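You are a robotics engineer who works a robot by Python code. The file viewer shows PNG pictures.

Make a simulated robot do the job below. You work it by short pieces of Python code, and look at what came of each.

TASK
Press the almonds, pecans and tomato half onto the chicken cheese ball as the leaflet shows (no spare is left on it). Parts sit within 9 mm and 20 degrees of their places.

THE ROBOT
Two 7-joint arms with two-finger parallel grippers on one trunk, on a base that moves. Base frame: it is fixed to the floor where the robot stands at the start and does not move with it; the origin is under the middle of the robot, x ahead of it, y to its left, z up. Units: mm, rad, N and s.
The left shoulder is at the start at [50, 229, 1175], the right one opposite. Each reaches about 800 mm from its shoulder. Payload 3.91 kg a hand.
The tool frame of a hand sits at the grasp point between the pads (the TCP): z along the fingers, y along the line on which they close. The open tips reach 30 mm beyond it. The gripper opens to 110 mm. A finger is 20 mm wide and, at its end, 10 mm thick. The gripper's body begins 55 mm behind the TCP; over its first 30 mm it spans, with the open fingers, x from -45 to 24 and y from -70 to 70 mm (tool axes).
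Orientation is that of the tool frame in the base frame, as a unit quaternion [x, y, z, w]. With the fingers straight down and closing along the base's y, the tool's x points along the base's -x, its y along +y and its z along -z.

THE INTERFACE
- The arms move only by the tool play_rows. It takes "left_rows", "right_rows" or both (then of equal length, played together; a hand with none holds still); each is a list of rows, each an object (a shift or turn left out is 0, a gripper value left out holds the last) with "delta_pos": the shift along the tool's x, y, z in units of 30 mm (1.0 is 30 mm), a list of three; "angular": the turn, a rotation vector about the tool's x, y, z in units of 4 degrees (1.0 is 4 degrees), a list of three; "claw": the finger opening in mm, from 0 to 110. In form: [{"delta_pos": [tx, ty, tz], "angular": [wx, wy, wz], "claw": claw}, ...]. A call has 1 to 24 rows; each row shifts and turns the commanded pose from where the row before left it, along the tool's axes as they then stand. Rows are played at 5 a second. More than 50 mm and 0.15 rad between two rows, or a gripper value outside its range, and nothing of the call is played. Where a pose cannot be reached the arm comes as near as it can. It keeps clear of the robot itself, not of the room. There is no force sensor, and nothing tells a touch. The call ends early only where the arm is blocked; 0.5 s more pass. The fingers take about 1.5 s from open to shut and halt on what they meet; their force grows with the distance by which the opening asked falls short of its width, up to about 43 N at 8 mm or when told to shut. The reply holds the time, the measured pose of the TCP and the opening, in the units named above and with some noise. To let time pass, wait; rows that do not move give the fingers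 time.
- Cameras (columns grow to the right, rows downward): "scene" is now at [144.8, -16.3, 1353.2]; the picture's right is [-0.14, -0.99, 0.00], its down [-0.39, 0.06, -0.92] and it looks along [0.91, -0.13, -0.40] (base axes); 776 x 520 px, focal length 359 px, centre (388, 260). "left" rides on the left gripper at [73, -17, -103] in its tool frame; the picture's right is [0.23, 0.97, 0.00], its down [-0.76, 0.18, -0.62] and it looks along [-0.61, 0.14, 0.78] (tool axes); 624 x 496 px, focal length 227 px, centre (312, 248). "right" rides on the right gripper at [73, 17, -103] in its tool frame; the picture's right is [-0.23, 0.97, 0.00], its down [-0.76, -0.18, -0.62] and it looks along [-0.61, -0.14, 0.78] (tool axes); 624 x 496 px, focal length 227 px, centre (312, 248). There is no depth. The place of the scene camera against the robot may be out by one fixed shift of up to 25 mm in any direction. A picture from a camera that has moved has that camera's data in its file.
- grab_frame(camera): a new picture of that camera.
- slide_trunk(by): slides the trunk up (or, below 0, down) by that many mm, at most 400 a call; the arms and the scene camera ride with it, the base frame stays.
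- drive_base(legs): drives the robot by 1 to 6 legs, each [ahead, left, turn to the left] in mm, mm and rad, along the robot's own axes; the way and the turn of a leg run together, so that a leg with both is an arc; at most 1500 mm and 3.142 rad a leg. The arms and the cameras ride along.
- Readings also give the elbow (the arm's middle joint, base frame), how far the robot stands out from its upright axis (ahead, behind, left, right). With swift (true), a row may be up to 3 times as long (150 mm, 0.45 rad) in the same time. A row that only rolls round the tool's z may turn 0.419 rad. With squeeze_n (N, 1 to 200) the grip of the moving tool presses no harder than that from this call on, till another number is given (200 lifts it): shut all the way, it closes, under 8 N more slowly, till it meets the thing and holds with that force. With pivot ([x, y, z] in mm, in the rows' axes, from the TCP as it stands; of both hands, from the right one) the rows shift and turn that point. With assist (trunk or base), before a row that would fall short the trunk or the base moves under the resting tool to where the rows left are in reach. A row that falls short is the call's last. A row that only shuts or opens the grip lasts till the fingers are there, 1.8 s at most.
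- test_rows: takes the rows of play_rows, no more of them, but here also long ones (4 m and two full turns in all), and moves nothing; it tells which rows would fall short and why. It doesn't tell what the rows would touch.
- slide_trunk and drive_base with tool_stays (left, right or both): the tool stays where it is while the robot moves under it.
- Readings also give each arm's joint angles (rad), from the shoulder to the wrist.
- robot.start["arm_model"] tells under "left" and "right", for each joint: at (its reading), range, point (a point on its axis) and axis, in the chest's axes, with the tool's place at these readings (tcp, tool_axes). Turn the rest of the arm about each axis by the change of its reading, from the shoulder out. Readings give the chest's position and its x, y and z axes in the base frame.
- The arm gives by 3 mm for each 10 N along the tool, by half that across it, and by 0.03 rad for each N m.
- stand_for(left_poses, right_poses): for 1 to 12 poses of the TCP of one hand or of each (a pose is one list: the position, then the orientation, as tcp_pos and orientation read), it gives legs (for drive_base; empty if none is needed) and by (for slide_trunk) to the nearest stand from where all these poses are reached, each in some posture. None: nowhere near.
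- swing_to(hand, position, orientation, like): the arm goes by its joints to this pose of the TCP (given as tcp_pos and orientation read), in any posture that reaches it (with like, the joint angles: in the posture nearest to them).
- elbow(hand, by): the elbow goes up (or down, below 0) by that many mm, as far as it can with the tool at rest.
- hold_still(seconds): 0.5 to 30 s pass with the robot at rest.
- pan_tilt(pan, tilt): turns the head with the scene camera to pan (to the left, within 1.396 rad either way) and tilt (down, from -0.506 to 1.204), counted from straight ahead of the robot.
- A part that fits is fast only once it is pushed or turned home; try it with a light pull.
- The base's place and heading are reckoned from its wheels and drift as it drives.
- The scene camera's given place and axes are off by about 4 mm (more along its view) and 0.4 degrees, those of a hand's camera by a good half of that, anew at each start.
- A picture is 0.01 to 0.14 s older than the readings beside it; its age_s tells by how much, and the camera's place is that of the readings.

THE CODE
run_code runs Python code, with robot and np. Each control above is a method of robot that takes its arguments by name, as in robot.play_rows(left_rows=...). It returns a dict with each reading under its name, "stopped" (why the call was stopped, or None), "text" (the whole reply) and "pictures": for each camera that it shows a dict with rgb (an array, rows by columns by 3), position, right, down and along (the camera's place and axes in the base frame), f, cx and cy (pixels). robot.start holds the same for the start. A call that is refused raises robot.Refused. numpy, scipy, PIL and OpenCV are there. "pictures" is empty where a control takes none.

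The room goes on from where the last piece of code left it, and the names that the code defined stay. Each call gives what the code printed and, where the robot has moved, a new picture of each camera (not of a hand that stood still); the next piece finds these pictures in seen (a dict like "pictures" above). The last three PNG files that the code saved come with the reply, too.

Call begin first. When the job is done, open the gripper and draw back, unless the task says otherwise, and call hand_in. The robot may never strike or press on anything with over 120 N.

Request:
begin()

```text
The code runs in /workdir/runs/start0.
time_s: 0.0
left_tcp_pos: [451.2, -41.2, 1119.0]
left_orientation: [0.0, 1.0, 0.0, 0.0]
left_opening: 109.9
left_joint angles: [1.92, 0.093, -1.606, 1.346, -1.232, 1.646, -1.883]
left_elbow: [341.4, 238.1, 1278.0]
right_tcp_pos: [328.9, -453.0, 1112.8]
right_orientation: [-0.001, 1.0, 0.0, 0.0]
right_opening: 110.0
right_joint angles: [0.827, 1.585, -0.407, 1.939, -1.401, 1.957, -2.749]
right_elbow: [64.3, -540.4, 1186.0]
trunk travel left (down, up): [-395.0, 108.0]
robot x, y, heading: [1.5, 6.0, 0.002]
stands out: [497.0, 295.0, 295.0, 597.0]
chest position: [-1.0, 0.7, 1176.3]
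chest axes: [[1.0, 0.0, 0.0], [0.0, 1.0, 0.0], [0.0, 0.0, 1.0]]
head pan, tilt: [-0.141, 0.408]
at 0 s; pictures: scene, right, left
```

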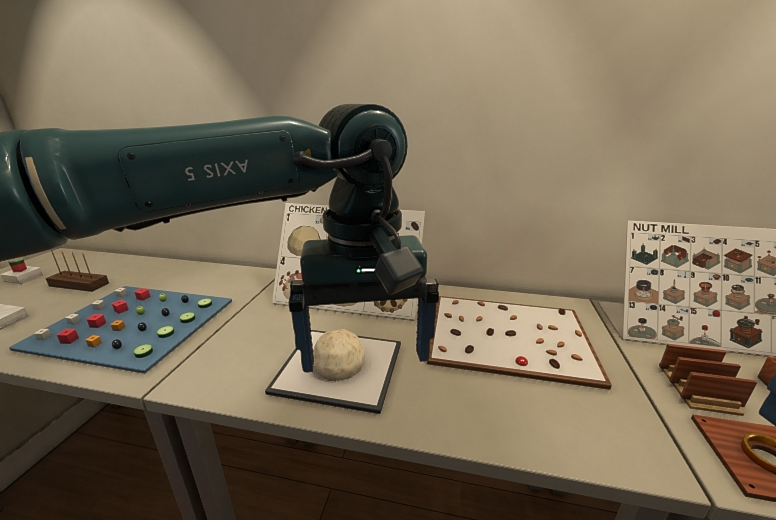

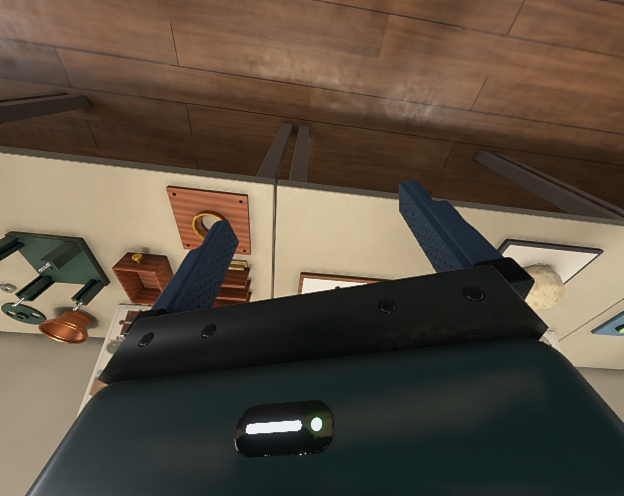

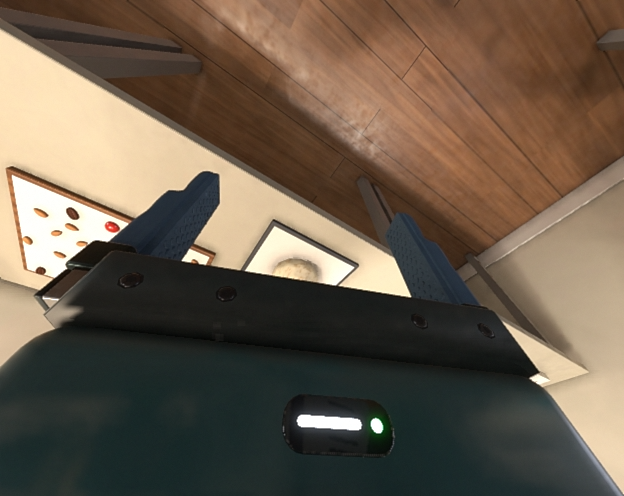

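```python
import json
s=robot.start
for k,v in s.items():
    if k=='pictures':
        for c,p in v.items():
            print(c,{a:(b if a!='rgb' else b.shape) for a,b in p.items()})
    else: print(k,v)
print([m for m in dir(robot) if not m.startswith('_')])
```

```text
stopped None
text time_s: 0.0
left_tcp_pos: [451.2, -41.2, 1119.0]
left_orientation: [0.0, 1.0, 0.0, 0.0]
left_opening: 109.9
left_joint angles: [1.92, 0.093, -1.606, 1.346, -1.232, 1.646, -1.883]
left_elbow: [341.4, 238.1, 1278.0]
right_tcp_pos: [328.9, -453.0, 1112.8]
right_orientation: [-0.001, 1.0, 0.0, 0.0]
right_opening: 110.0
right_joint angles: [0.827, 1.585, -0.407, 1.939, -1.401, 1.957, -2.749]
right_elbow: [64.3, -540.4, 1186.0]
trunk travel left (down, up): [-395.0, 108.0]
robot x, y, heading: [1.5, 6.0, 0.002]
stands out: [497.0, 295.0, 295.0, 597.0]
chest position: [-1.0, 0.7, 1176.3]
chest axes: [[1.0, 0.0, 0.0], [0.0, 1.0, 0.0], [0.0, 0.0, 1.0]]
head pan, tilt: [-0.141, 0.408]
time_s 0.0
left_tcp_pos [451.2, -41.2, 1119.0]
left_orientation [0.0, 1.0, 0.0, 0.0]
left_opening 109.9
left_joint angles [1.92, 0.093, -1.606, 1.346, -1.232, 1.646, -1.883]
left_elbow [341.4, 238.1, 1278.0]
right_tcp_pos [328.9, -453.0, 1112.8]
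right_orientation [-0.001, 1.0, 0.0, 0.0]
right_opening 110.0
right_joint angles [0.827, 1.585, -0.407, 1.939, -1.401, 1.957, -2.749]
right_elbow [64.3, -540.4, 1186.0]
trunk travel left (down, up) [-395.0, 108.0]
robot x, y, heading [1.5, 6.0, 0.002]
stands out [497.0, 295.0, 295.0, 597.0]
chest position [-1.0, 0.7, 1176.3]
chest axes [[1.0, 0.0, 0.0], [0.0, 1.0, 0.0], [0.0, 0.0, 1.0]]
head pan, tilt [-0.141, 0.408]
scene {'position': array([ 144.8,  -16.3, 1353.2]), 'right': array([-0.1402, -0.9901,  0.    ]), 'down': array([-0.3925,  0.0556, -0.9181]), 'along': array([ 0.909 , -0.1287, -0.3965]), 'f': 358.8, 'cx': 388.0, 'cy': 260.0, 'age_s': 0.038, 'rgb': (520, 776, 3)}
right {'position': array([ 254.4, -433.7, 1215.3]), 'right': array([ 0.2268,  0.9739, -0.0013]), 'down': array([ 0.7627, -0.1768,  0.6221]), 'along': array([ 0.6057, -0.1421, -0.7829]), 'f': 227.1, 'cx': 312.0, 'cy': 248.0, 'age_s': 0.037, 'rgb': (496, 624, 3)}
left {'position': array([ 378.2,  -57.5, 1222.5]), 'right': array([-2.278e-01,  9.737e-01, -6.000e-04]), 'down': array([0.7609, 0.1784, 0.6238]), 'along': array([ 0.6076,  0.1417, -0.7815]), 'f': 227.1, 'cx': 312.0, 'cy': 248.0, 'age_s': 0.035, 'rgb': (496, 624, 3)}
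arm_model {'left': {'at': [1.91916, 0.0932, -1.60553, 1.34495, -1.23255, 1.64619, -1.88321], 'range': [[-1.15192, 2.96706], [-0.40143, 2.56563], [-2.56563, 2.56563], [0.03491, 2.51327], [-2.86234, 2.86234], [-2.00713, 2.00713], [-3.00197, 3.00197]], 'point': [[50.0, 164.6, 0.0], [50.0, 229.0, 0.0], [137.0, 237.7, 31.6], [342.1, 238.0, 105.3], [389.3, 153.1, 119.2], [451.8, -40.5, 134.5], [451.8, -40.5, 79.5]], 'axis': [[0.0, -1.0, 0.0], [-0.3413, 0.0, 0.94], [-0.9359, -0.0931, -0.3398], [0.338, 0.0345, -0.9405], [-0.3063, 0.949, -0.0752], [0.9516, 0.3072, 0.0004], [-0.0004, -0.0002, 1.0]], 'slides': [False, False, False, False, False, False, False], 'tcp': [451.9, -40.4, -55.5], 'tool_axes': [[-1.0, 0.0001, -0.0004], [0.0001, 1.0, 0.0002], [0.0004, 0.0002, -1.0]]}, 'right': {'at': [0.82641, 1.58511, -0.40649, 1.93889, -1.40167, 1.95721, -2.74889], 'range': [[-1.15192, 2.96706], [-0.40143, 2.56563], [-2.56563, 2.56563], [0.03491, 2.51327], [-2.86234, 2.86234], [-2.00713, 2.00713], [-3.00197, 3.00197]], 'point': [[50.0, -164.6, 0.0], [50.0, -229.0, 0.0], [49.0, -322.0, 0.9], [65.0, -539.1, 11.2], [153.5, -523.8, 50.5], [328.1, -451.4, 127.4], [328.1, -451.4, 72.4]], 'axis': [[0.0, -1.0, 0.0], [-0.6775, 0.0, -0.7356], [-0.0106, -0.9999, 0.0097], [-0.4077, 0.0132, 0.913], [0.8557, 0.3545, 0.3769], [-0.3828, 0.9238, 0.0002], [0.0, 0.0002, -1.0]], 'slides': [False, False, False, False, False, False, False], 'tcp': [328.1, -451.4, -62.6], 'tool_axes': [[-1.0, 0.0, 0.0], [0.0, 1.0, 0.0002], [0.0, 0.0002, -1.0]]}}
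['Refused', 'start']
at 0 s; pictures: none, as the robot has not moved
```

```python
from scipy.spatial.transform import Rotation as Rot
from PIL import Image, ImageDraw
import cv2, time
np.set_printoptions(precision=3,suppress=True,linewidth=150)
ST=dict(robot.start)
def upd(r):
    for k,v in r.items():
        if k!='pictures': ST[k]=v
    if r.get('stopped'): print('STOPPED',r['stopped'])
    return r
def pose(h): return np.array(ST[h+'_tcp_pos'],float), Rot.from_quat(ST[h+'_orientation']).as_matrix()
def mkrows(p0,R0,p1,R1,step=40,ast=0.13,claw=None):
    rv=Rot.from_matrix(R0.T@R1).as_rotvec()
    n=int(max(1,np.ceil(np.linalg.norm(p1-p0)/step),np.ceil(np.linalg.norm(rv)/ast)))
    rows=[];R=R0.copy()
    for i in range(n):
        d=R.T@((p1-p0)/n)
        row={'delta_pos':list(map(float,d/30)),'angular':list(map(float,np.degrees(rv/n)/4))}
        if claw is not None: row['claw']=float(claw)
        rows.append(row); R=R@Rot.from_rotvec(rv/n).as_matrix()
    return rows
def play(h,rows,**kw):
    r=None
    for i in range(0,len(rows),24):
        r=upd(robot.play_rows(**{h+'_rows':rows[i:i+24]},**kw))
        if r.get('stopped'): break
    return r
def goto(h,p,R=None,step=40,ast=0.13,claw=None,**kw):
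    p0,R0=pose(h)
    if R is None: R=R0
    r=play(h,mkrows(p0,R0,np.array(p,float),R,step,ast,claw),**kw)
    p2,R2=pose(h)
    print(h,'at',p2,'err',p2-np.array(p),'ang',round(np.degrees(Rot.from_matrix(R.T@R2).magnitude()),2),'open',ST[h+'_opening'])
    return r
def grab(c):
    r=robot.grab_frame(camera=c); upd(r); return r['pictures'][c]
def save(p,name,box=None,sc=1,rot=False):
    im=Image.fromarray(p['rgb'] if isinstance(p,dict) else p)
    if box: im=im.crop(box)
    if sc!=1: im=im.resize((int(im.width*sc),int(im.height*sc)),Image.BICUBIC)
    if rot: im=im.rotate(180)
    im.save(name)
def ray(p,u,v):
    d=p['along']+p['right']*(u-p['cx'])/p['f']+p['down']*(v-p['cy'])/p['f']
    return np.array(p['position'],float),d/np.linalg.norm(d)
def onz(p,u,v,z):
    o,d=ray(p,u,v); return o+d*(z-o[2])/d[2]
def proj(p,X):
    d=np.array(X,float)-p['position']; z=d@p['along']
    return np.stack([p['cx']+p['f']*(d@p['right'])/z,p['cy']+p['f']*(d@p['down'])/z],-1)
def tri(obs):
    A=np.zeros((3,3));b=np.zeros(3);rs=[]
    for p,u,v in obs:
        o,d=ray(p,u,v);M=np.eye(3)-np.outer(d,d);A+=M;b+=M@o;rs.append((M,o))
    X=np.linalg.solve(A,b)
    return X,[round(float(np.linalg.norm(M@(X-o))),1) for M,o in rs]
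RD=np.diag([-1.,1,-1])
P0=robot.start['pictures']
r=goto('left',[380,330,1130],RD)
print(r['text'])
```

```text
left at [ 381.1  330.5 1130. ] err [1.1 0.5 0. ] ang 0.11 open 109.9
time_s: 2.6
left_tcp_pos: [381.1, 330.5, 1130.0]
left_orientation: [0.0, 1.0, 0.0, 0.001]
left_opening: 109.9
left_joint angles: [1.967, 1.23, -1.552, 1.953, -1.292, 1.88, -2.374]
left_elbow: [162.1, 512.5, 1225.4]
right_tcp_pos: [328.9, -453.2, 1112.7]
right_orientation: [-0.001, 1.0, 0.0, 0.0]
right_opening: 110.0
right_joint angles: [0.822, 1.592, -0.412, 1.941, -1.4, 1.948, -2.751]
right_elbow: [65.2, -539.6, 1188.9]
left joints allow a turn about the tool's z of: [0.524, -5.411]
trunk travel left (down, up): [-395.0, 108.0]
robot x, y, heading: [1.5, 6.0, 0.002]
stands out: [428.0, 295.0, 577.0, 597.0]
chest position: [-0.4, -0.6, 1175.9]
chest axes: [[1.0, 0.0, 0.0], [0.0, 1.0, 0.0001], [0.0, -0.0001, 1.0]]
head pan, tilt: [-0.141, 0.408]
at 3 s; pictures: scene, left
```

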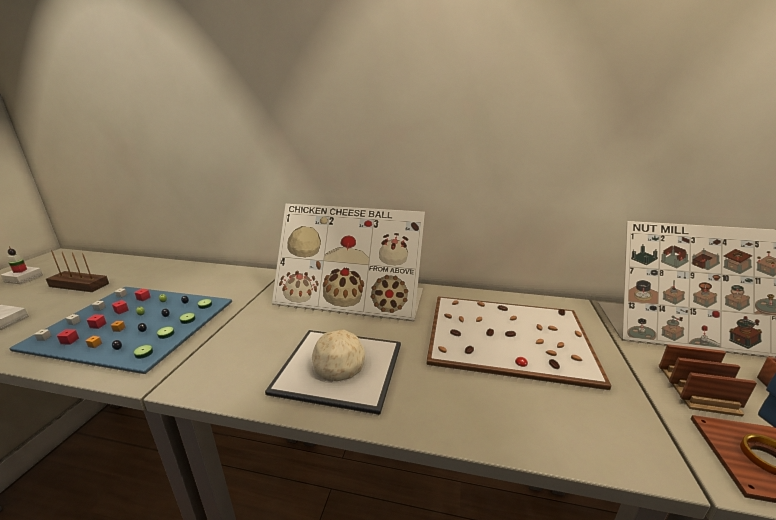

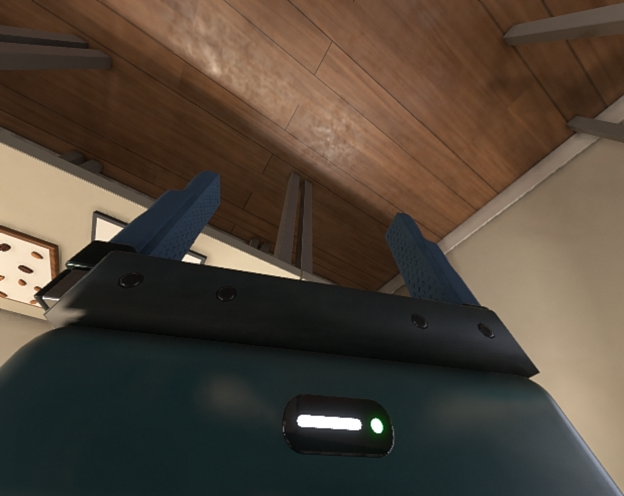

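```python
S1=seen['scene'];L1=seen['left']
save(S1,'a.png',(260,190,440,330),6)
save(S1,'b.png',(250,280,630,420),3)
print(tri([(S1,522,361),(P0['left'],112,227)]))
print(tri([(S1,265,393),(P0['left'],358,264),(P0['right'],604,250)]))
print(tri([(S1,381,411),(P0['left'],274,220),(P0['right'],508,239)]))
print(tri([(S1,611,387),(P0['left'],7,167),(P0['right'],300,272)]))
```

```text
(array([ 689.397, -367.401,  873.001]), [3.8, 3.8])
(array([730.27 , 146.885, 809.955]), [11.3, 8.3, 3.6])
(array([646.883, -77.292, 812.938]), [10.9, 4.6, 6.5])
(array([ 638.733, -551.442,  818.756]), [10.3, 2.3, 8.4])
at 3 s; pictures: a.png, b.png
```

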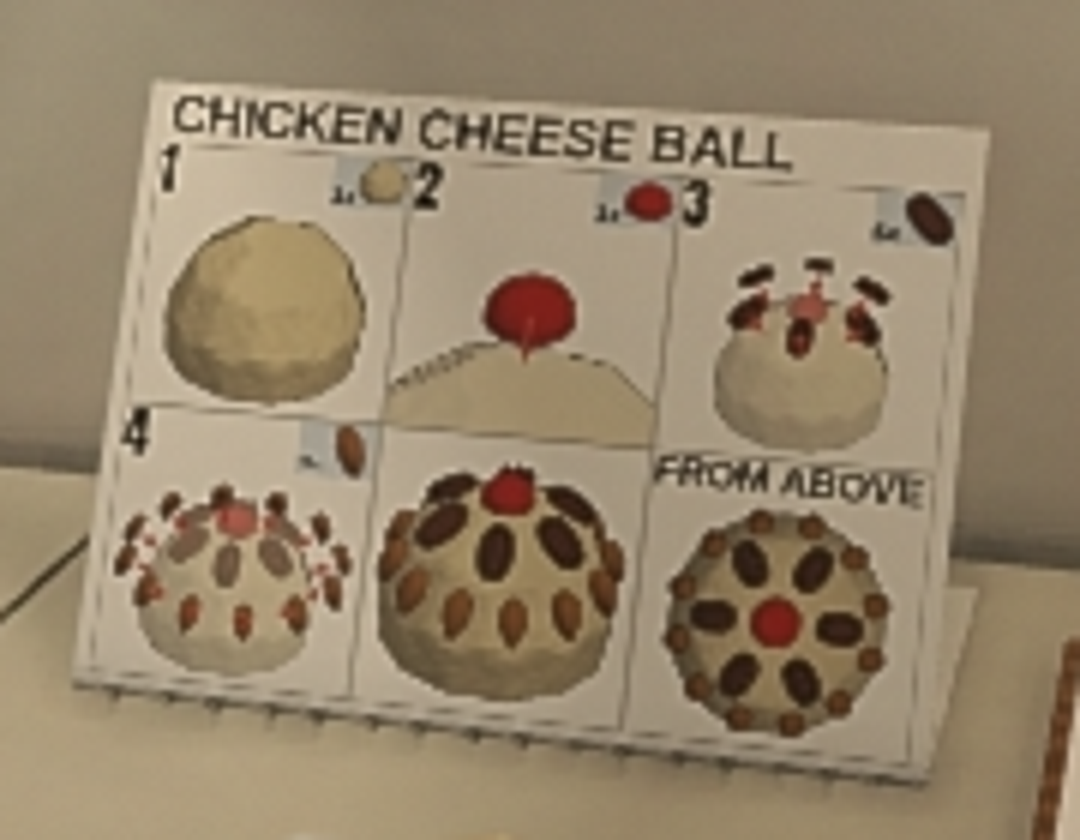

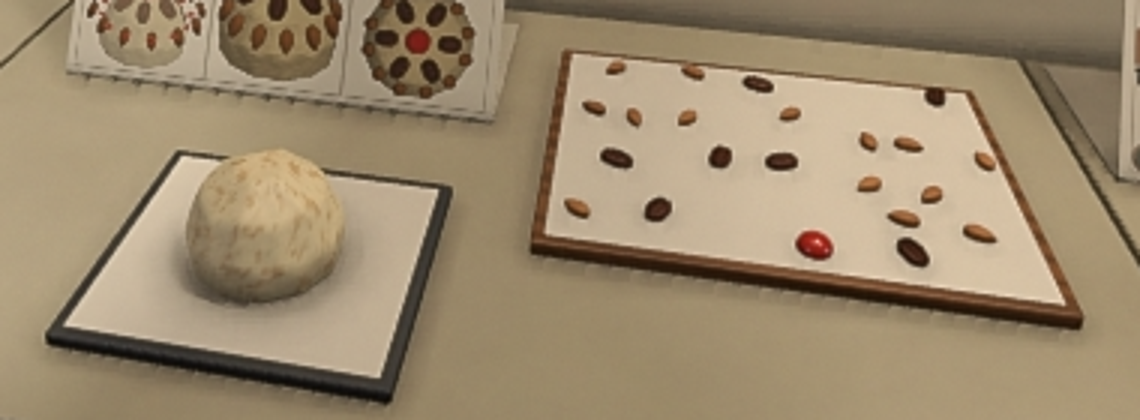

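```python
save(P0['left'],'a.png',(0,130,400,330),3)
save(P0['right'],'b.png',(240,150,624,350),3)
save(L1,'c.png',(0,130,400,330),3)
print(tri([(P0['left'],358,264),(P0['right'],604,250)]))
print(tri([(P0['left'],274,220),(P0['right'],508,239),(L1,94,211)]))
print(tri([(P0['left'],7,167),(P0['right'],300,272)]))
for z in (820,840,860):
    print(z,[onz(S1,u,v,z).round() for u,v in [(145,400),(710,510),(265,393),(381,411),(611,387),(427,361),(338,360),(273,305),(415,320)]])
```

```text
(array([719.455, 137.17 , 813.932]), [0.5, 0.5])
(array([642.084, -79.396, 810.863]), [1.4, 1.5, 1.2])
(array([ 635.441, -553.653,  814.801]), [3.3, 3.3])
820 [array([748., 383., 820.]), array([ 408., -522.,  820.]), array([734., 151., 820.]), array([655., -75., 820.]), array([ 651., -554.,  820.]), array([ 785., -197.,  820.]), array([817.,   4., 820.]), array([1091.,  188.,  820.]), array([ 955., -205.,  820.])]
840 [array([725., 368., 840.]), array([ 398., -503.,  840.]), array([712., 145., 840.]), array([636., -73., 840.]), array([ 632., -533.,  840.]), array([ 761., -190.,  840.]), array([791.,   3., 840.]), array([1055.,  180.,  840.]), array([ 925., -198.,  840.])]
860 [array([703., 353., 860.]), array([ 388., -484.,  860.]), array([690., 139., 860.]), array([617., -71., 860.]), array([ 613., -513.,  860.]), array([ 737., -183.,  860.]), array([766.,   2., 860.]), array([1020.,  173.,  860.]), array([ 894., -191.,  860.])]
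at 3 s; pictures: a.png, b.png, c.png
```

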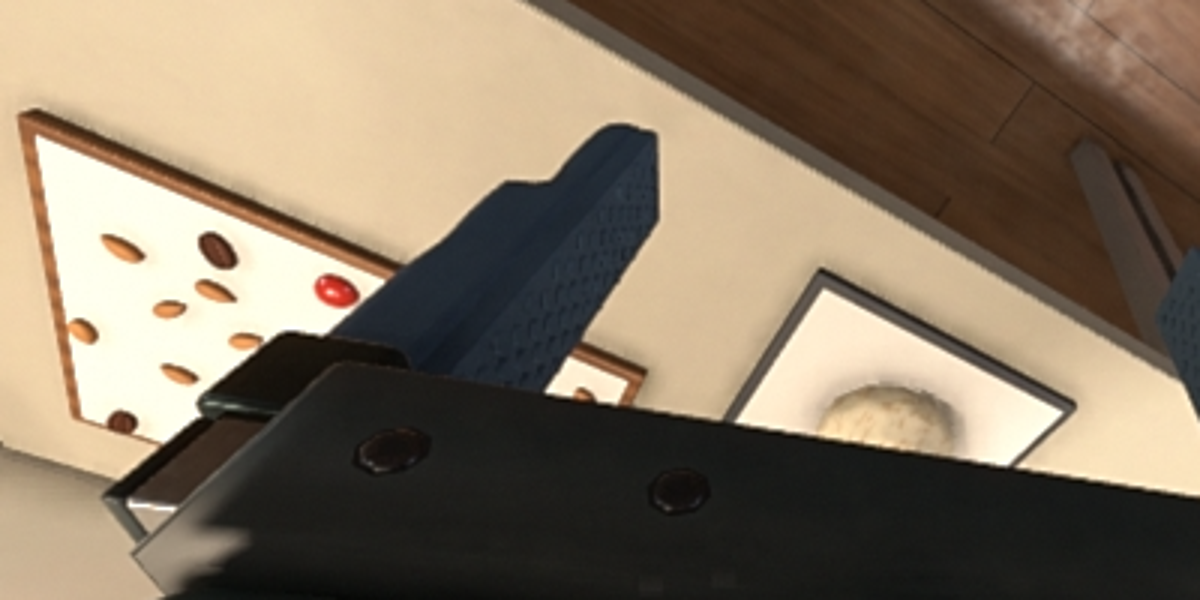

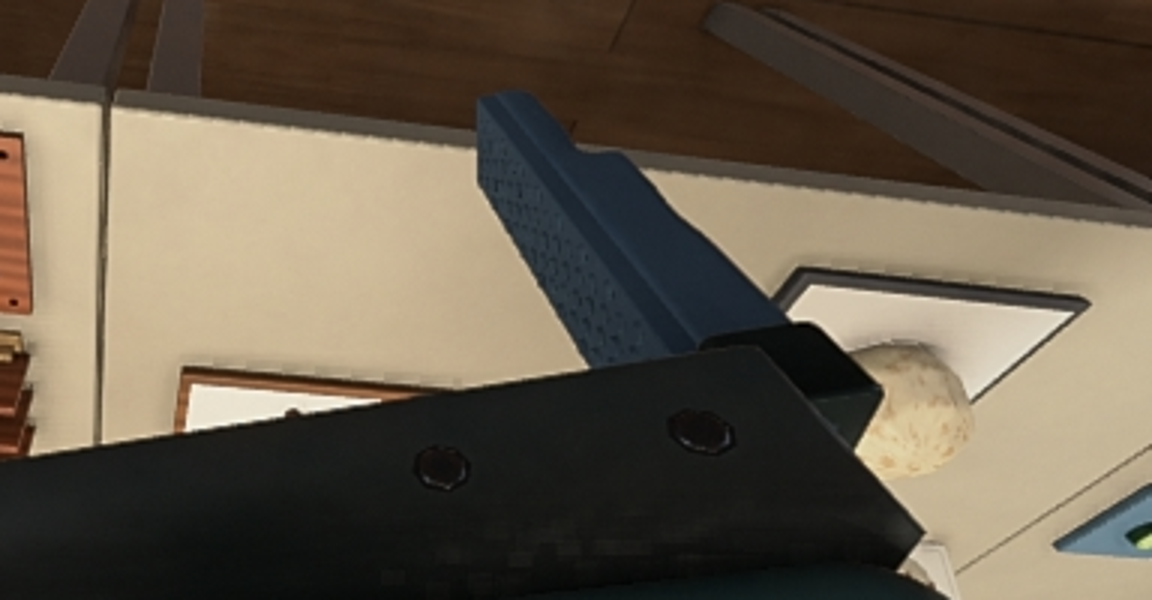

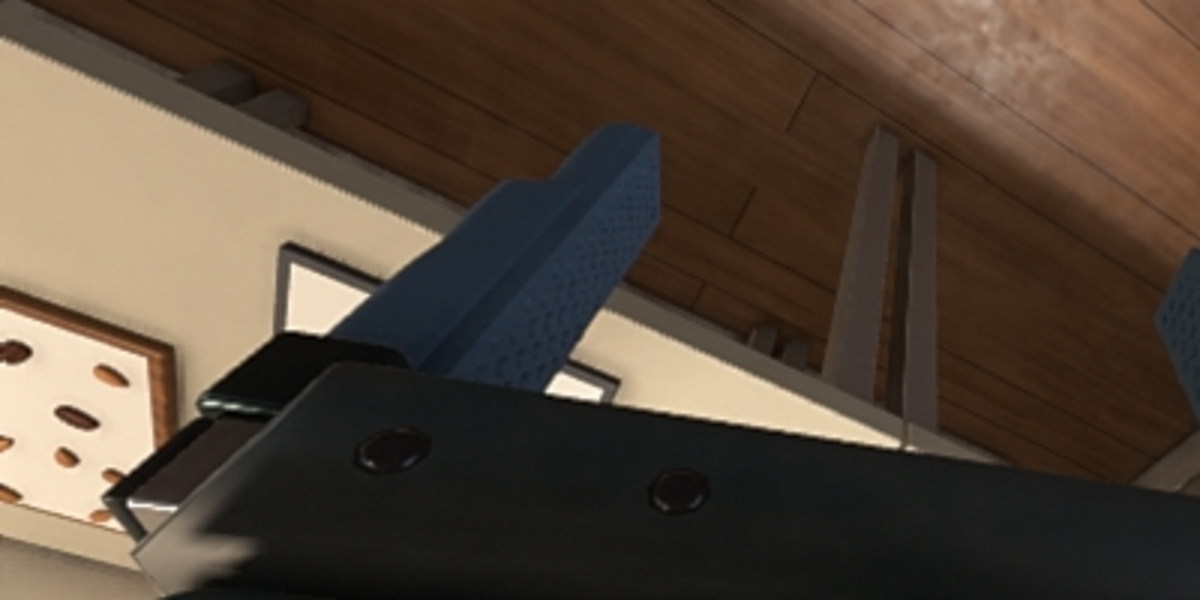

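```python
r=upd(robot.drive_base(legs=[[0,0,-0.351],[225,150,0]]))
print(r['text'])
r=upd(robot.pan_tilt(pan=0.0,tilt=0.75))
```

```text
time_s: 6.0
left_tcp_pos: [734.4, 240.5, 1129.9]
left_orientation: [0.176, 0.984, 0.0, 0.0]
left_opening: 109.9
left_joint angles: [1.967, 1.229, -1.552, 1.953, -1.293, 1.88, -2.372]
left_elbow: [592.1, 488.2, 1223.4]
right_tcp_pos: [414.1, -475.1, 1112.7]
right_orientation: [0.176, 0.984, 0.0, 0.0]
right_opening: 110.0
right_joint angles: [0.822, 1.592, -0.412, 1.941, -1.4, 1.948, -2.751]
right_elbow: [135.0, -467.0, 1189.1]
trunk travel left (down, up): [-397.0, 106.0]
robot x, y, heading: [263.3, 62.8, -0.355]
stands out: [429.0, 295.0, 577.0, 597.0]
chest position: [261.5, 63.0, 1177.0]
chest axes: [[0.9378, -0.3471, -0.0002], [0.3471, 0.9378, -0.0002], [0.0003, 0.0001, 1.0]]
head pan, tilt: [-0.141, 0.408]
at 7 s; pictures: scene, right, left
```

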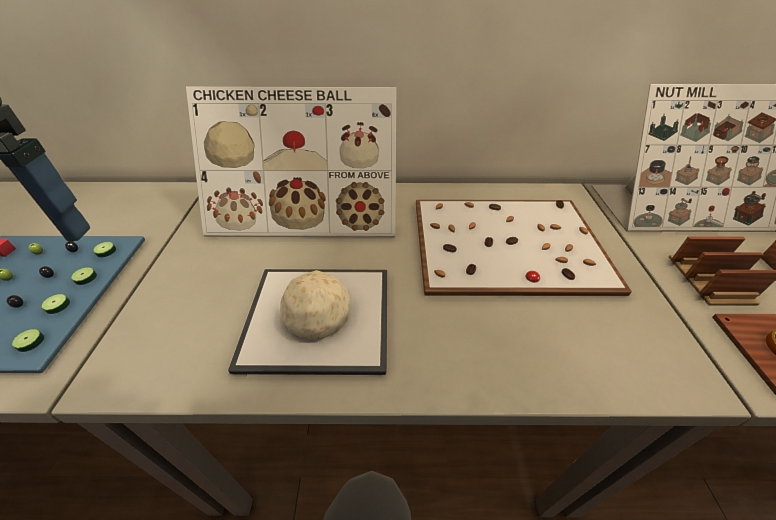

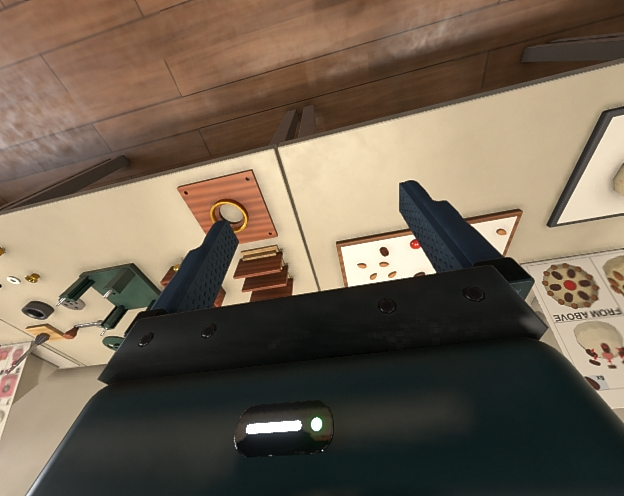

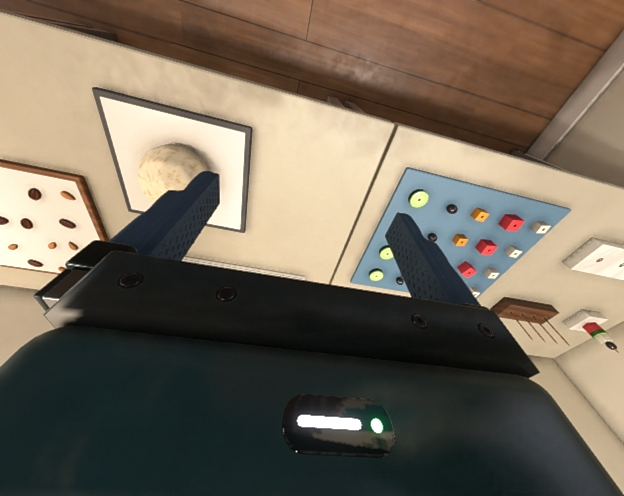

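```python
WO=np.array([263.3,62.8,0]); WR=Rot.from_euler('z',-0.355).as_matrix()
def toW(p): return WR.T@(np.array(p,float)-WO)
def toB(p): return WR@np.array(p,float)+WO
def pose(h): return toW(ST[h+'_tcp_pos']), WR.T@Rot.from_quat(ST[h+'_orientation']).as_matrix()
def cw(p):
    q=dict(p); q['position']=toW(p['position'])
    for k in ('right','down','along'): q[k]=WR.T@np.array(p[k])
    return q
def grab(c):
    r=robot.grab_frame(camera=c); upd(r); q=cw(r['pictures'][c])
    if c!='scene' and c+'_tcp_pos' in ST: q['tcp']=pose(c)
    return q
def bpose(p,R): return list(map(float,toB(p)))+list(map(float,Rot.from_matrix(WR@R).as_quat()))
S2,L2,R2=cw(seen['scene']),cw(seen['left']),cw(seen['right'])
print(S2['position'],pose('left'),pose('right'))
print('plate FR',tri([(L2,93,88),(R2,607,109)]),onz(S2,386,372,813))
print('plate FL',onz(L2,252,126,813),onz(S2,229,371,813))
print('plate BL',onz(L2,245,232,813),onz(S2,264,270,813))
print('plate BR',onz(R2,546,227,813),onz(S2,387,270,813))
print('tray',[onz(S2,u,v,815).round() for u,v in [(424,292),(631,292),(571,200),(416,200)]])
print('leaf',[onz(S2,u,v,805).round() for u,v in [(202,236),(395,236)]])
print('edge',[onz(S2,u,v,805).round() for u,v in [(55,414),(745,417)]])
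save(S2,'a.png',(180,80,405,245),5)
print(robot.grab_frame(camera='left').keys())
```

```text
[ 130.594   -0.434 1317.2  ] (array([ 380.205,  330.568, 1130.   ]), array([[-1.   , -0.001,  0.   ],
       [-0.001,  1.   ,  0.   ],
       [ 0.   ,  0.   , -1.   ]])) (array([ 328.519, -451.78 , 1112.7  ]), array([[-1.   , -0.001,  0.   ],
       [-0.001,  1.   ,  0.   ],
       [ 0.   ,  0.   , -1.   ]]))
plate FR (array([406.518,  -6.169, 812.933]), [1.3, 1.3]) [418.531   2.655 813.   ]
plate FL [404.633 232.655 813.   ] [420.23  245.735 813.   ]
plate BL [624.199 231.995 813.   ] [643.104 247.932 813.   ]
plate BR [623.637 -11.946 813.   ] [643.106   1.562 813.   ]
tray [array([582., -68., 815.]), array([ 582., -456.,  815.]), array([ 891., -459.,  815.]), array([891., -71., 815.])]
leaf [array([761., 420., 805.]), array([761., -16., 805.])]
edge [array([357., 477., 805.]), array([ 353., -509.,  805.])]
dict_keys(['stopped', 'text', 'taken', 'pictures'])
at 7 s; pictures: a.png
```

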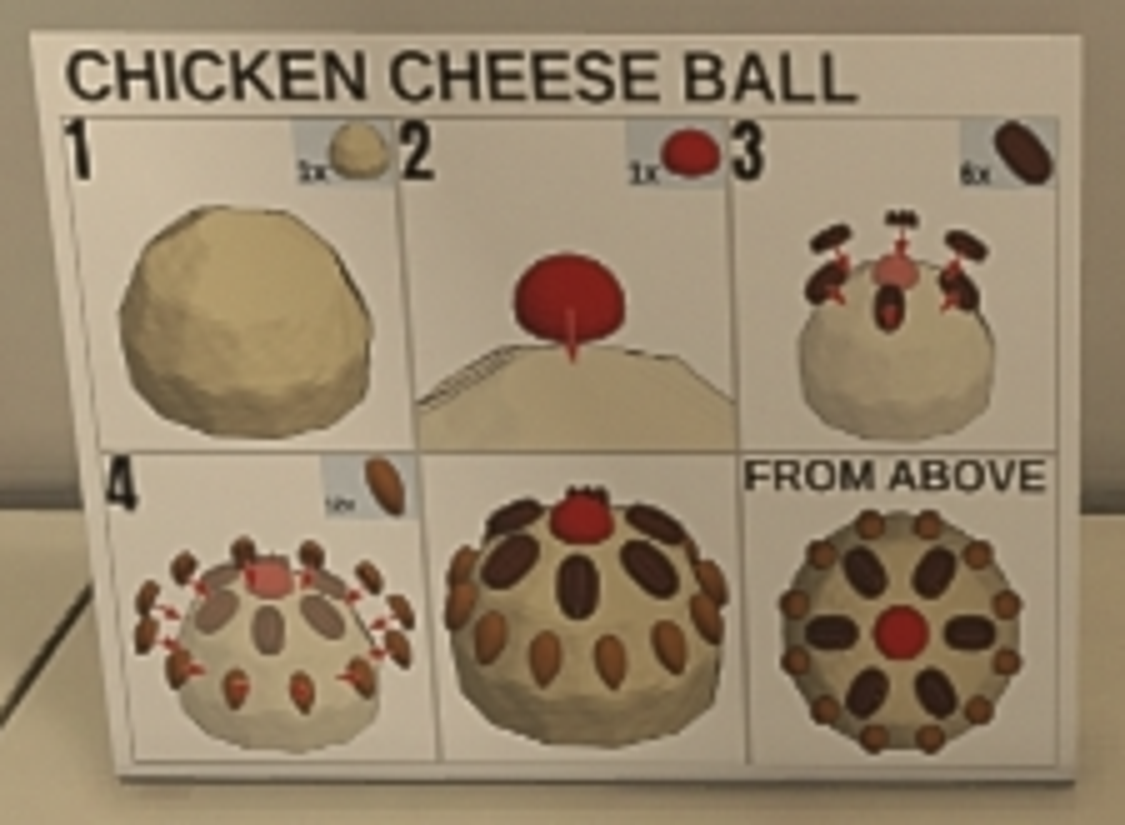

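```python
def RT(yaw,pitch):
    # yaw about vertical (deg), pitch: fingers swing from down toward tool -x (forward at yaw 0)
    return Rot.from_euler('z',yaw,degrees=True).as_matrix()@Rot.from_euler('y',-pitch,degrees=True).as_matrix()@RD
print(RT(0,40)[:,2])
goto('left',[560,300,1050],RT(-10,35))
LA=grab('left')
goto('left',[600,130,1030],RT(-10,35))
LB=grab('left')
save(LA,'a.png',None,2,True);save(LB,'b.png',None,2,True)
```

```text
[ 0.643  0.    -0.766]
left at [ 559.432  299.636 1050.7  ] err [-0.568 -0.364  0.7  ] ang 0.34 open 109.9
left at [ 601.944  129.718 1032.3  ] err [ 1.944 -0.282  2.3  ] ang 0.31 open 109.9
at 10 s; pictures: scene, left, a.png, b.png
```

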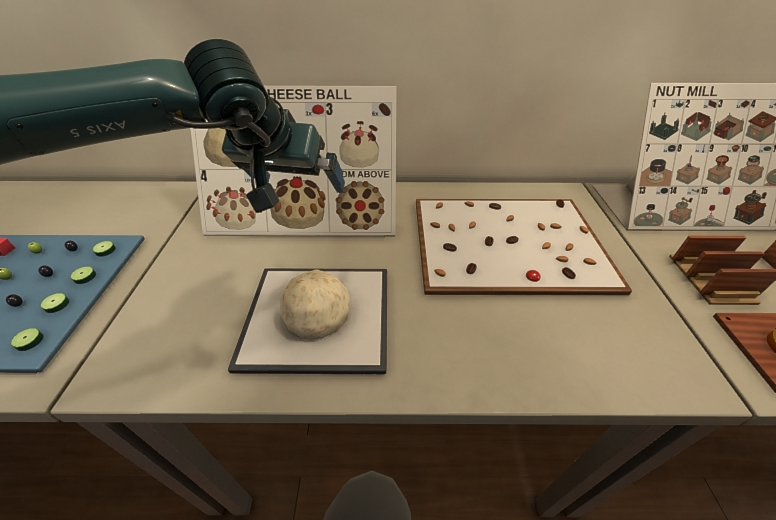

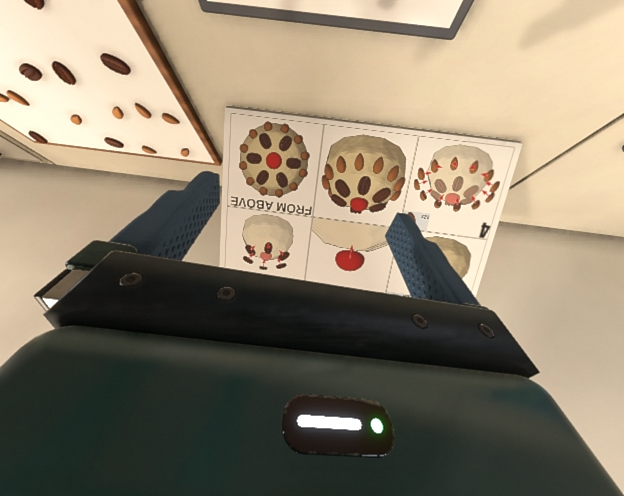

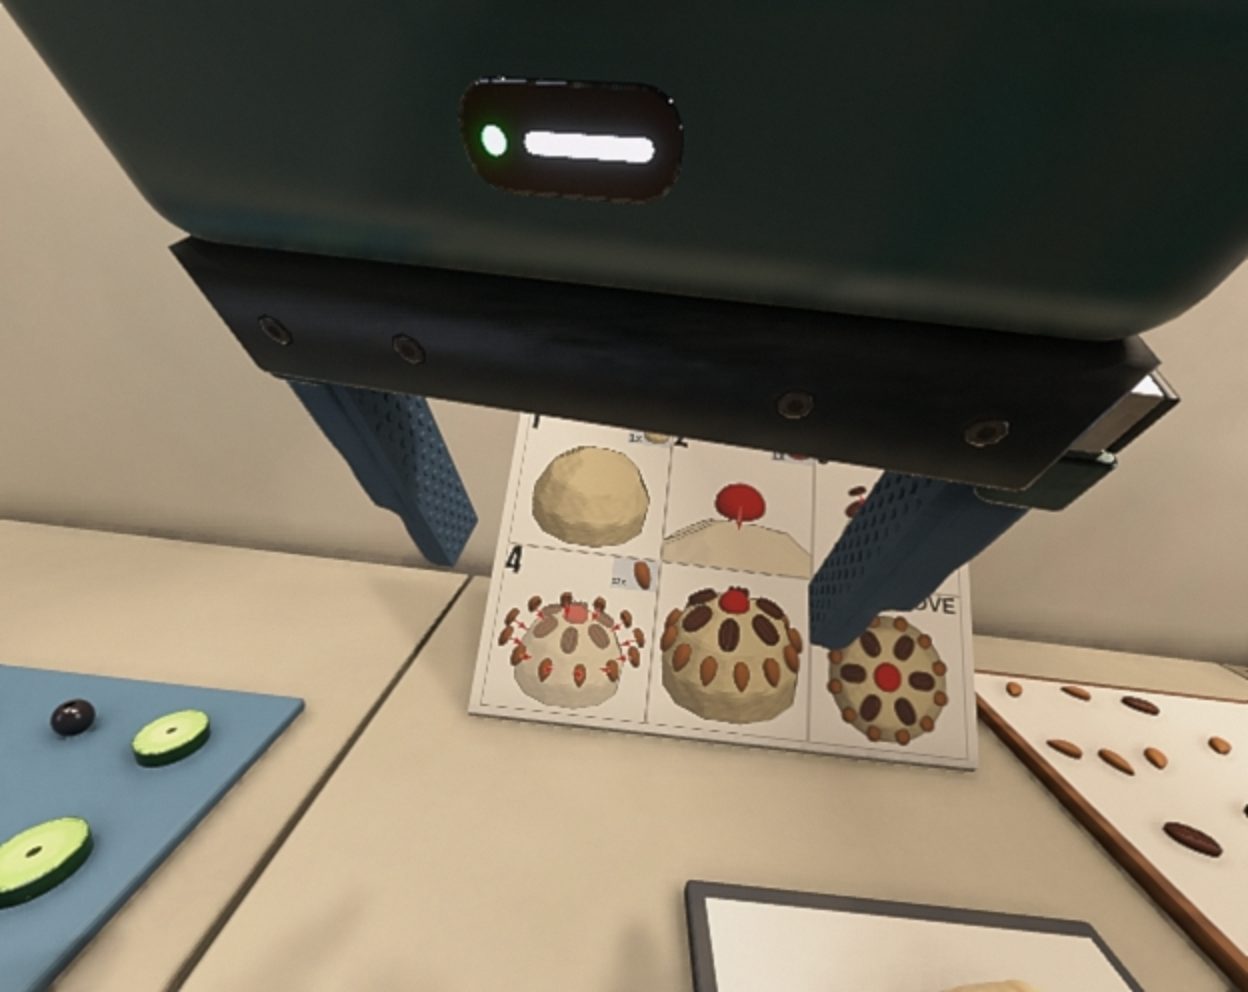

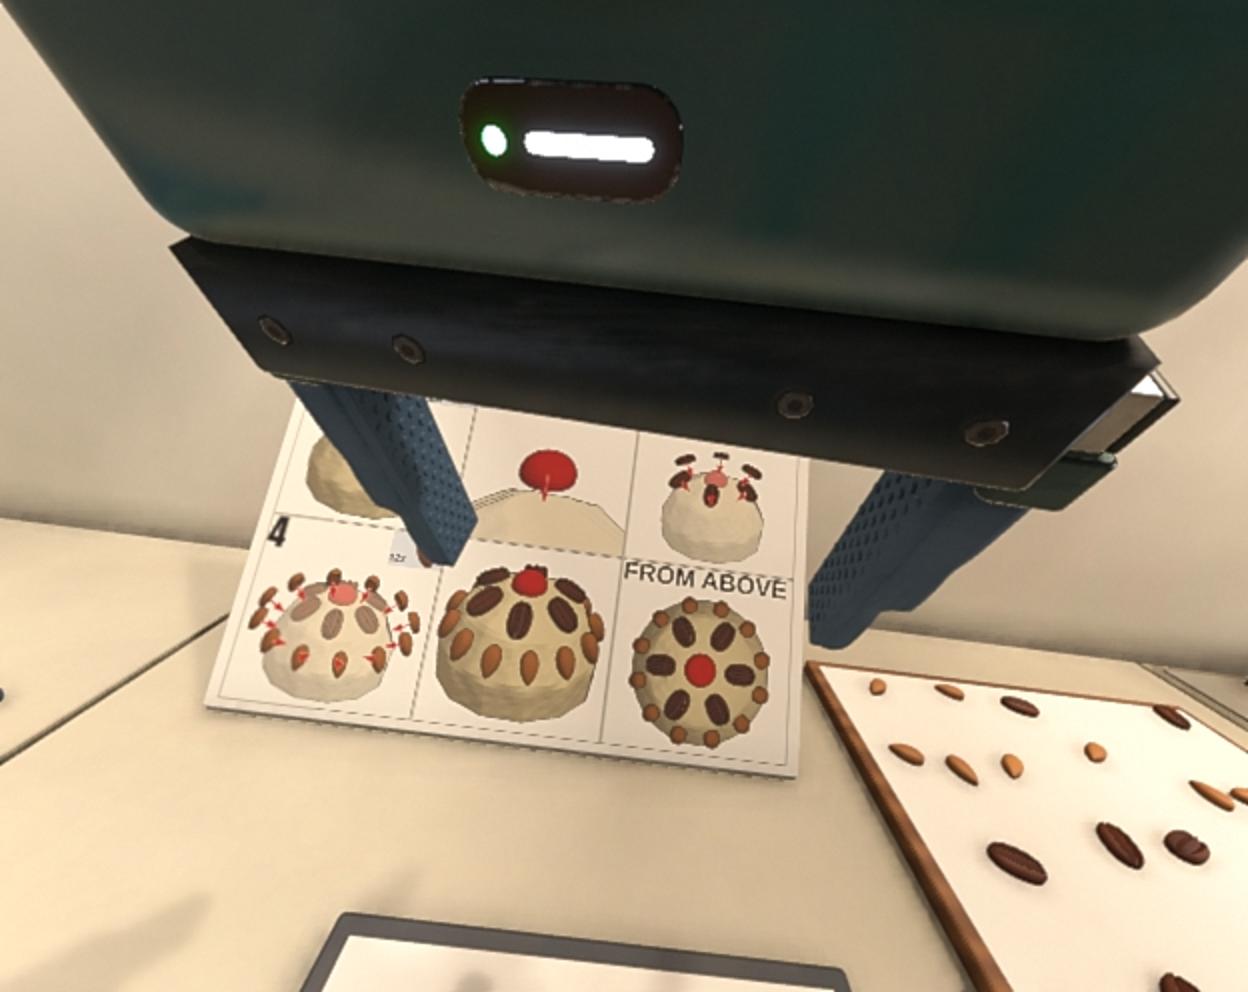

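```python
def un(x,y,sc=2): return (624-x/sc-0.5,496-y/sc-0.5)
pts={}
for n,a,b in [('BL',(470,712),(206,706)),('BR',(976,765),(797,774)),('tom2',(740,502),(548,470)),('tomtop',(886,677),(699,669)),('tom5',(735,600),(530,581)),('plBL',(686,881),(341,912))]:
    X,e=tri([(LA,*un(*a)),(LB,*un(*b))]); pts[n]=X; print(n,X,e)
```

```text
BL [735.522 394.016 803.479] [0.4, 0.4]
BR [732.794 -22.932 808.176] [0.5, 0.5]
tom2 [830.198 186.116 978.938] [0.3, 0.3]
tomtop [762.281  53.207 862.191] [0.2, 0.2]
tom5 [786.192 185.67  903.852] [0.5, 0.5]
plBL [623.367 232.906 810.288] [0.4, 0.4]
at 10 s; pictures: none, as the robot has not moved
```

```python
ln=np.array([-0.875,0,0.485]); l0=np.array([734,0,806.]); lup=np.array([0.485,0,0.875]); lr=np.array([0,-1.,0])
def rect(p,cy,cs,half=80,res=6):
    g=(np.arange(int(2*half*res))+0.5)/res-half
    X=l0+np.array([0,cy,0])+g[None,:,None]*lr+(cs-g)[:,None,None]*lup
    uv=proj(p,X).astype(np.float32)
    return cv2.remap(p['rgb'],uv[...,0],uv[...,1],cv2.INTER_CUBIC)
goto('left',[690,60,1000],RT(0,45))
goto('left',[722,60,948],RT(0,45),step=20)
LC=grab('left')
goto('left',[722,190,948],RT(0,45),step=30)
LD=grab('left')
goto('left',[722,320,948],RT(0,45),step=30)
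LE=grab('left')
save(rect(LC,53,68),'a.png');save(rect(LD,186,68),'b.png');save(rect(LE,320,68),'c.png')
```

```text
left at [ 689.554   59.385 1000.8  ] err [-0.446 -0.615  0.8  ] ang 0.18 open 109.9
left at [721.048  61.888 946.4  ] err [-0.952  1.888 -1.6  ] ang 0.07 open 109.9
left at [722.278 189.471 948.   ] err [ 0.278 -0.529  0.   ] ang 0.31 open 109.9
left at [720.146 319.22  948.6  ] err [-1.854 -0.78   0.6  ] ang 0.3 open 109.9
at 15 s; pictures: scene, left, a.png, b.png, c.png
```

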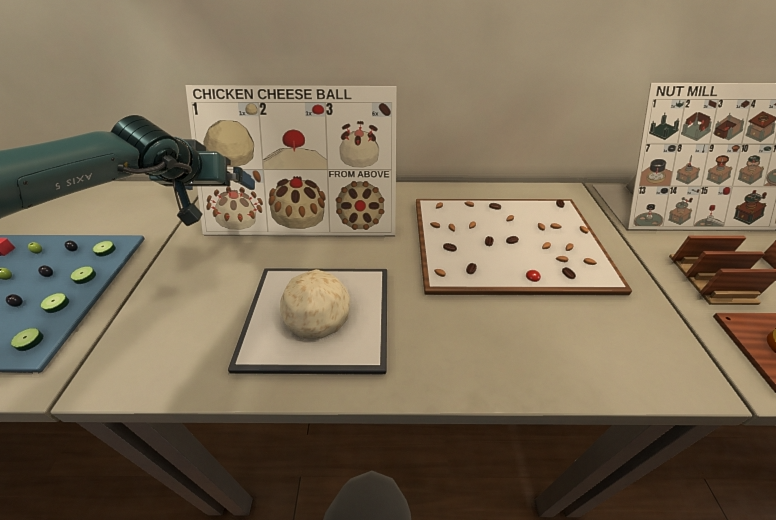

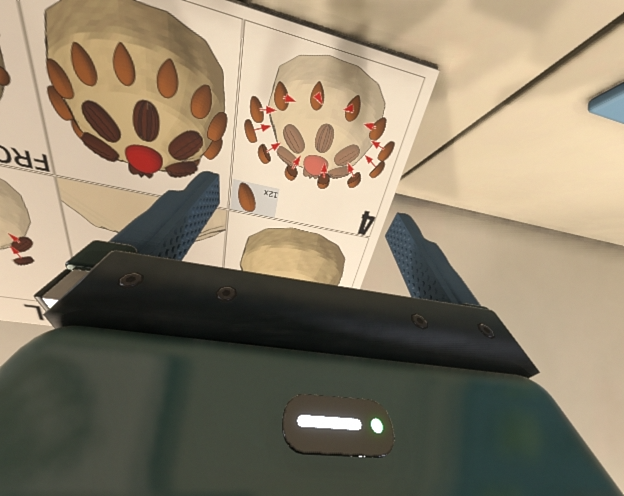

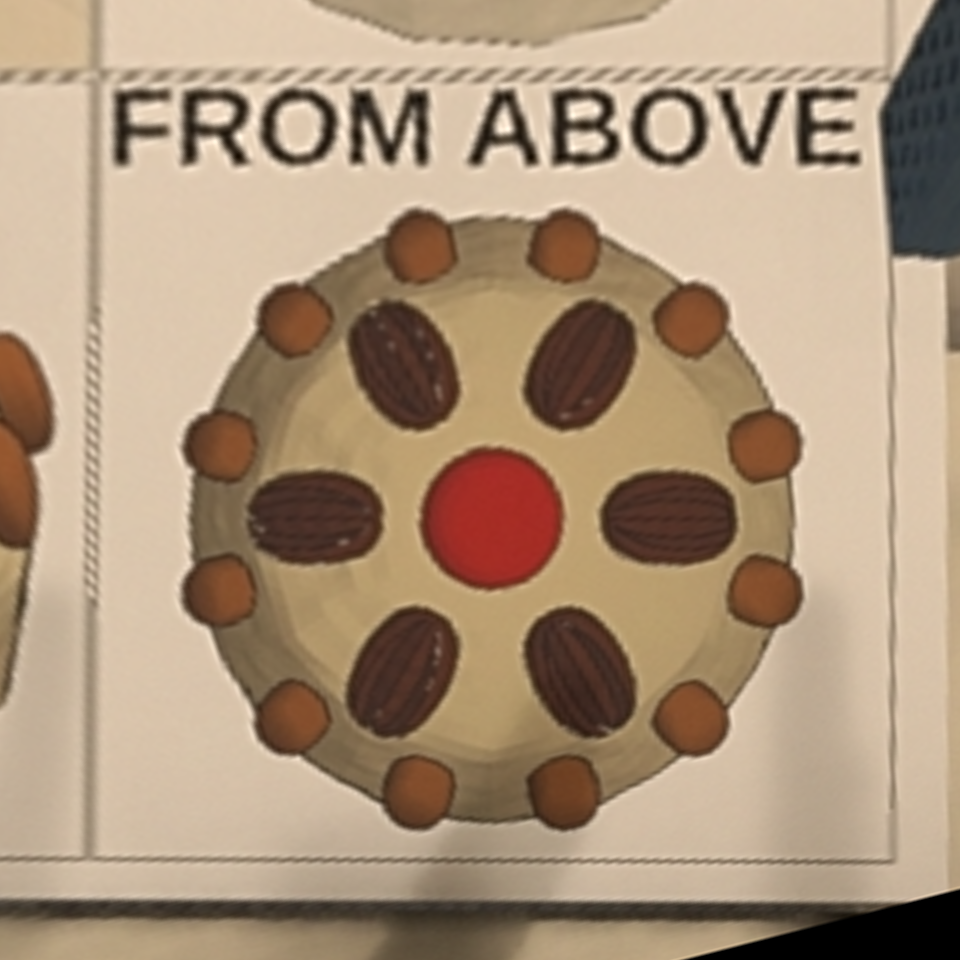

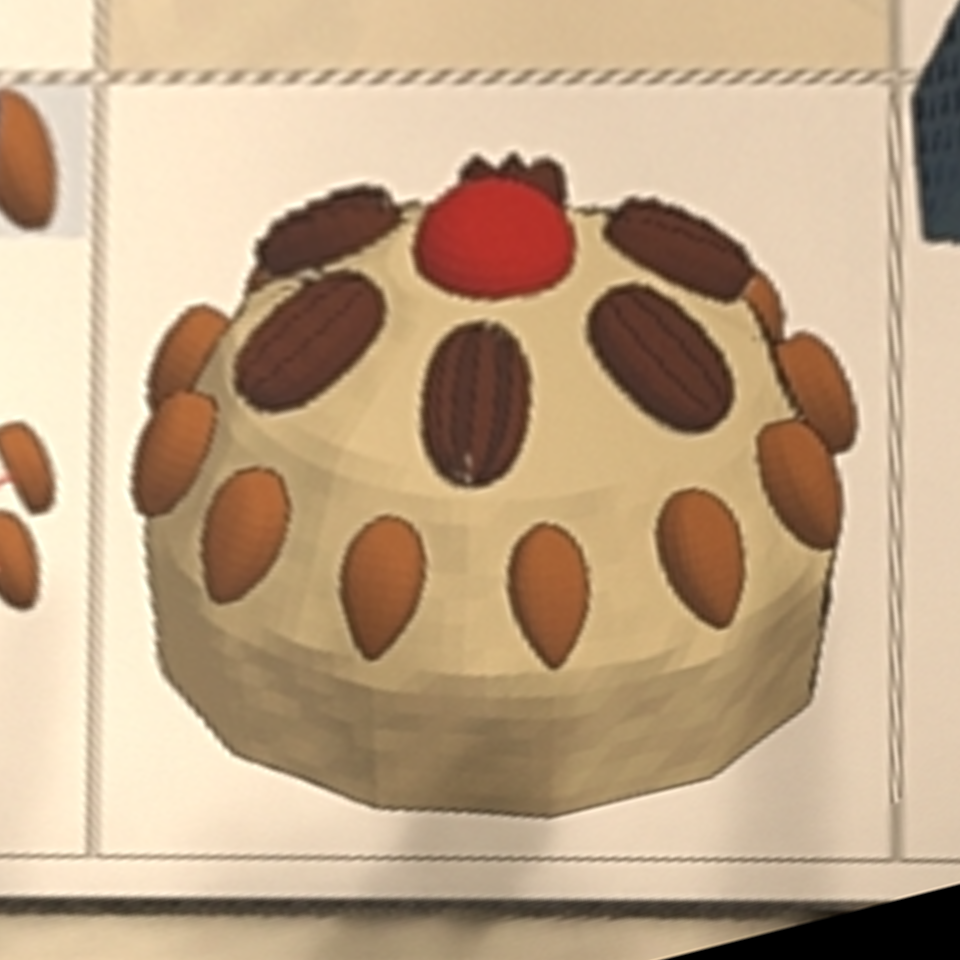

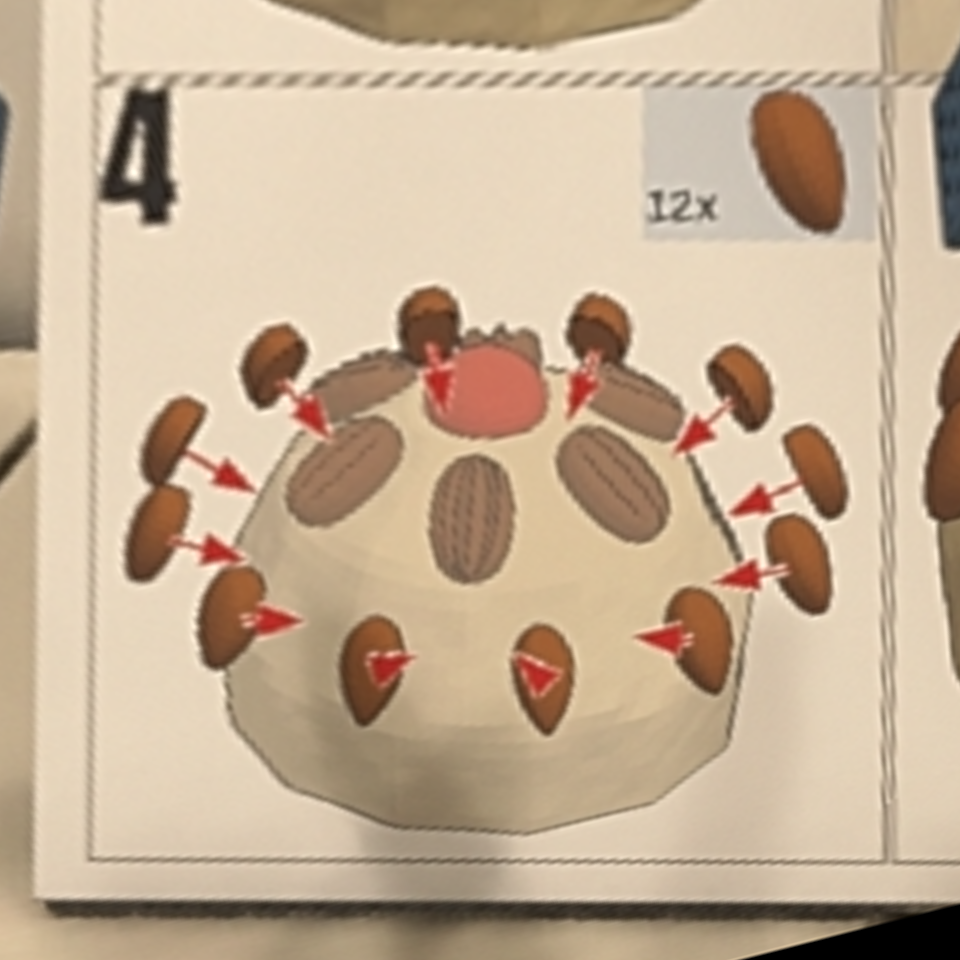

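```python
goto('left',[785,320,1068],RT(0,45),step=30)
LF=grab('left')
goto('left',[785,190,1068],RT(0,45),step=30)
LG=grab('left')
goto('left',[785,60,1068],RT(0,45),step=30)
LH=grab('left')
save(rect(LF,320,205),'a.png');save(rect(LG,186,205),'b.png');save(rect(LH,53,205),'c.png')
```

```text
left at [ 778.053  320.956 1054.8  ] err [ -6.947   0.956 -13.2  ] ang 0.3 open 109.9
left at [ 785.303  185.746 1067.4  ] err [ 0.303 -4.254 -0.6  ] ang 0.36 open 109.9
left at [ 784.587  129.276 1068.1  ] err [-0.413 69.276  0.1  ] ang 0.51 open 109.9
at 21 s; pictures: scene, left, a.png, b.png, c.png
```

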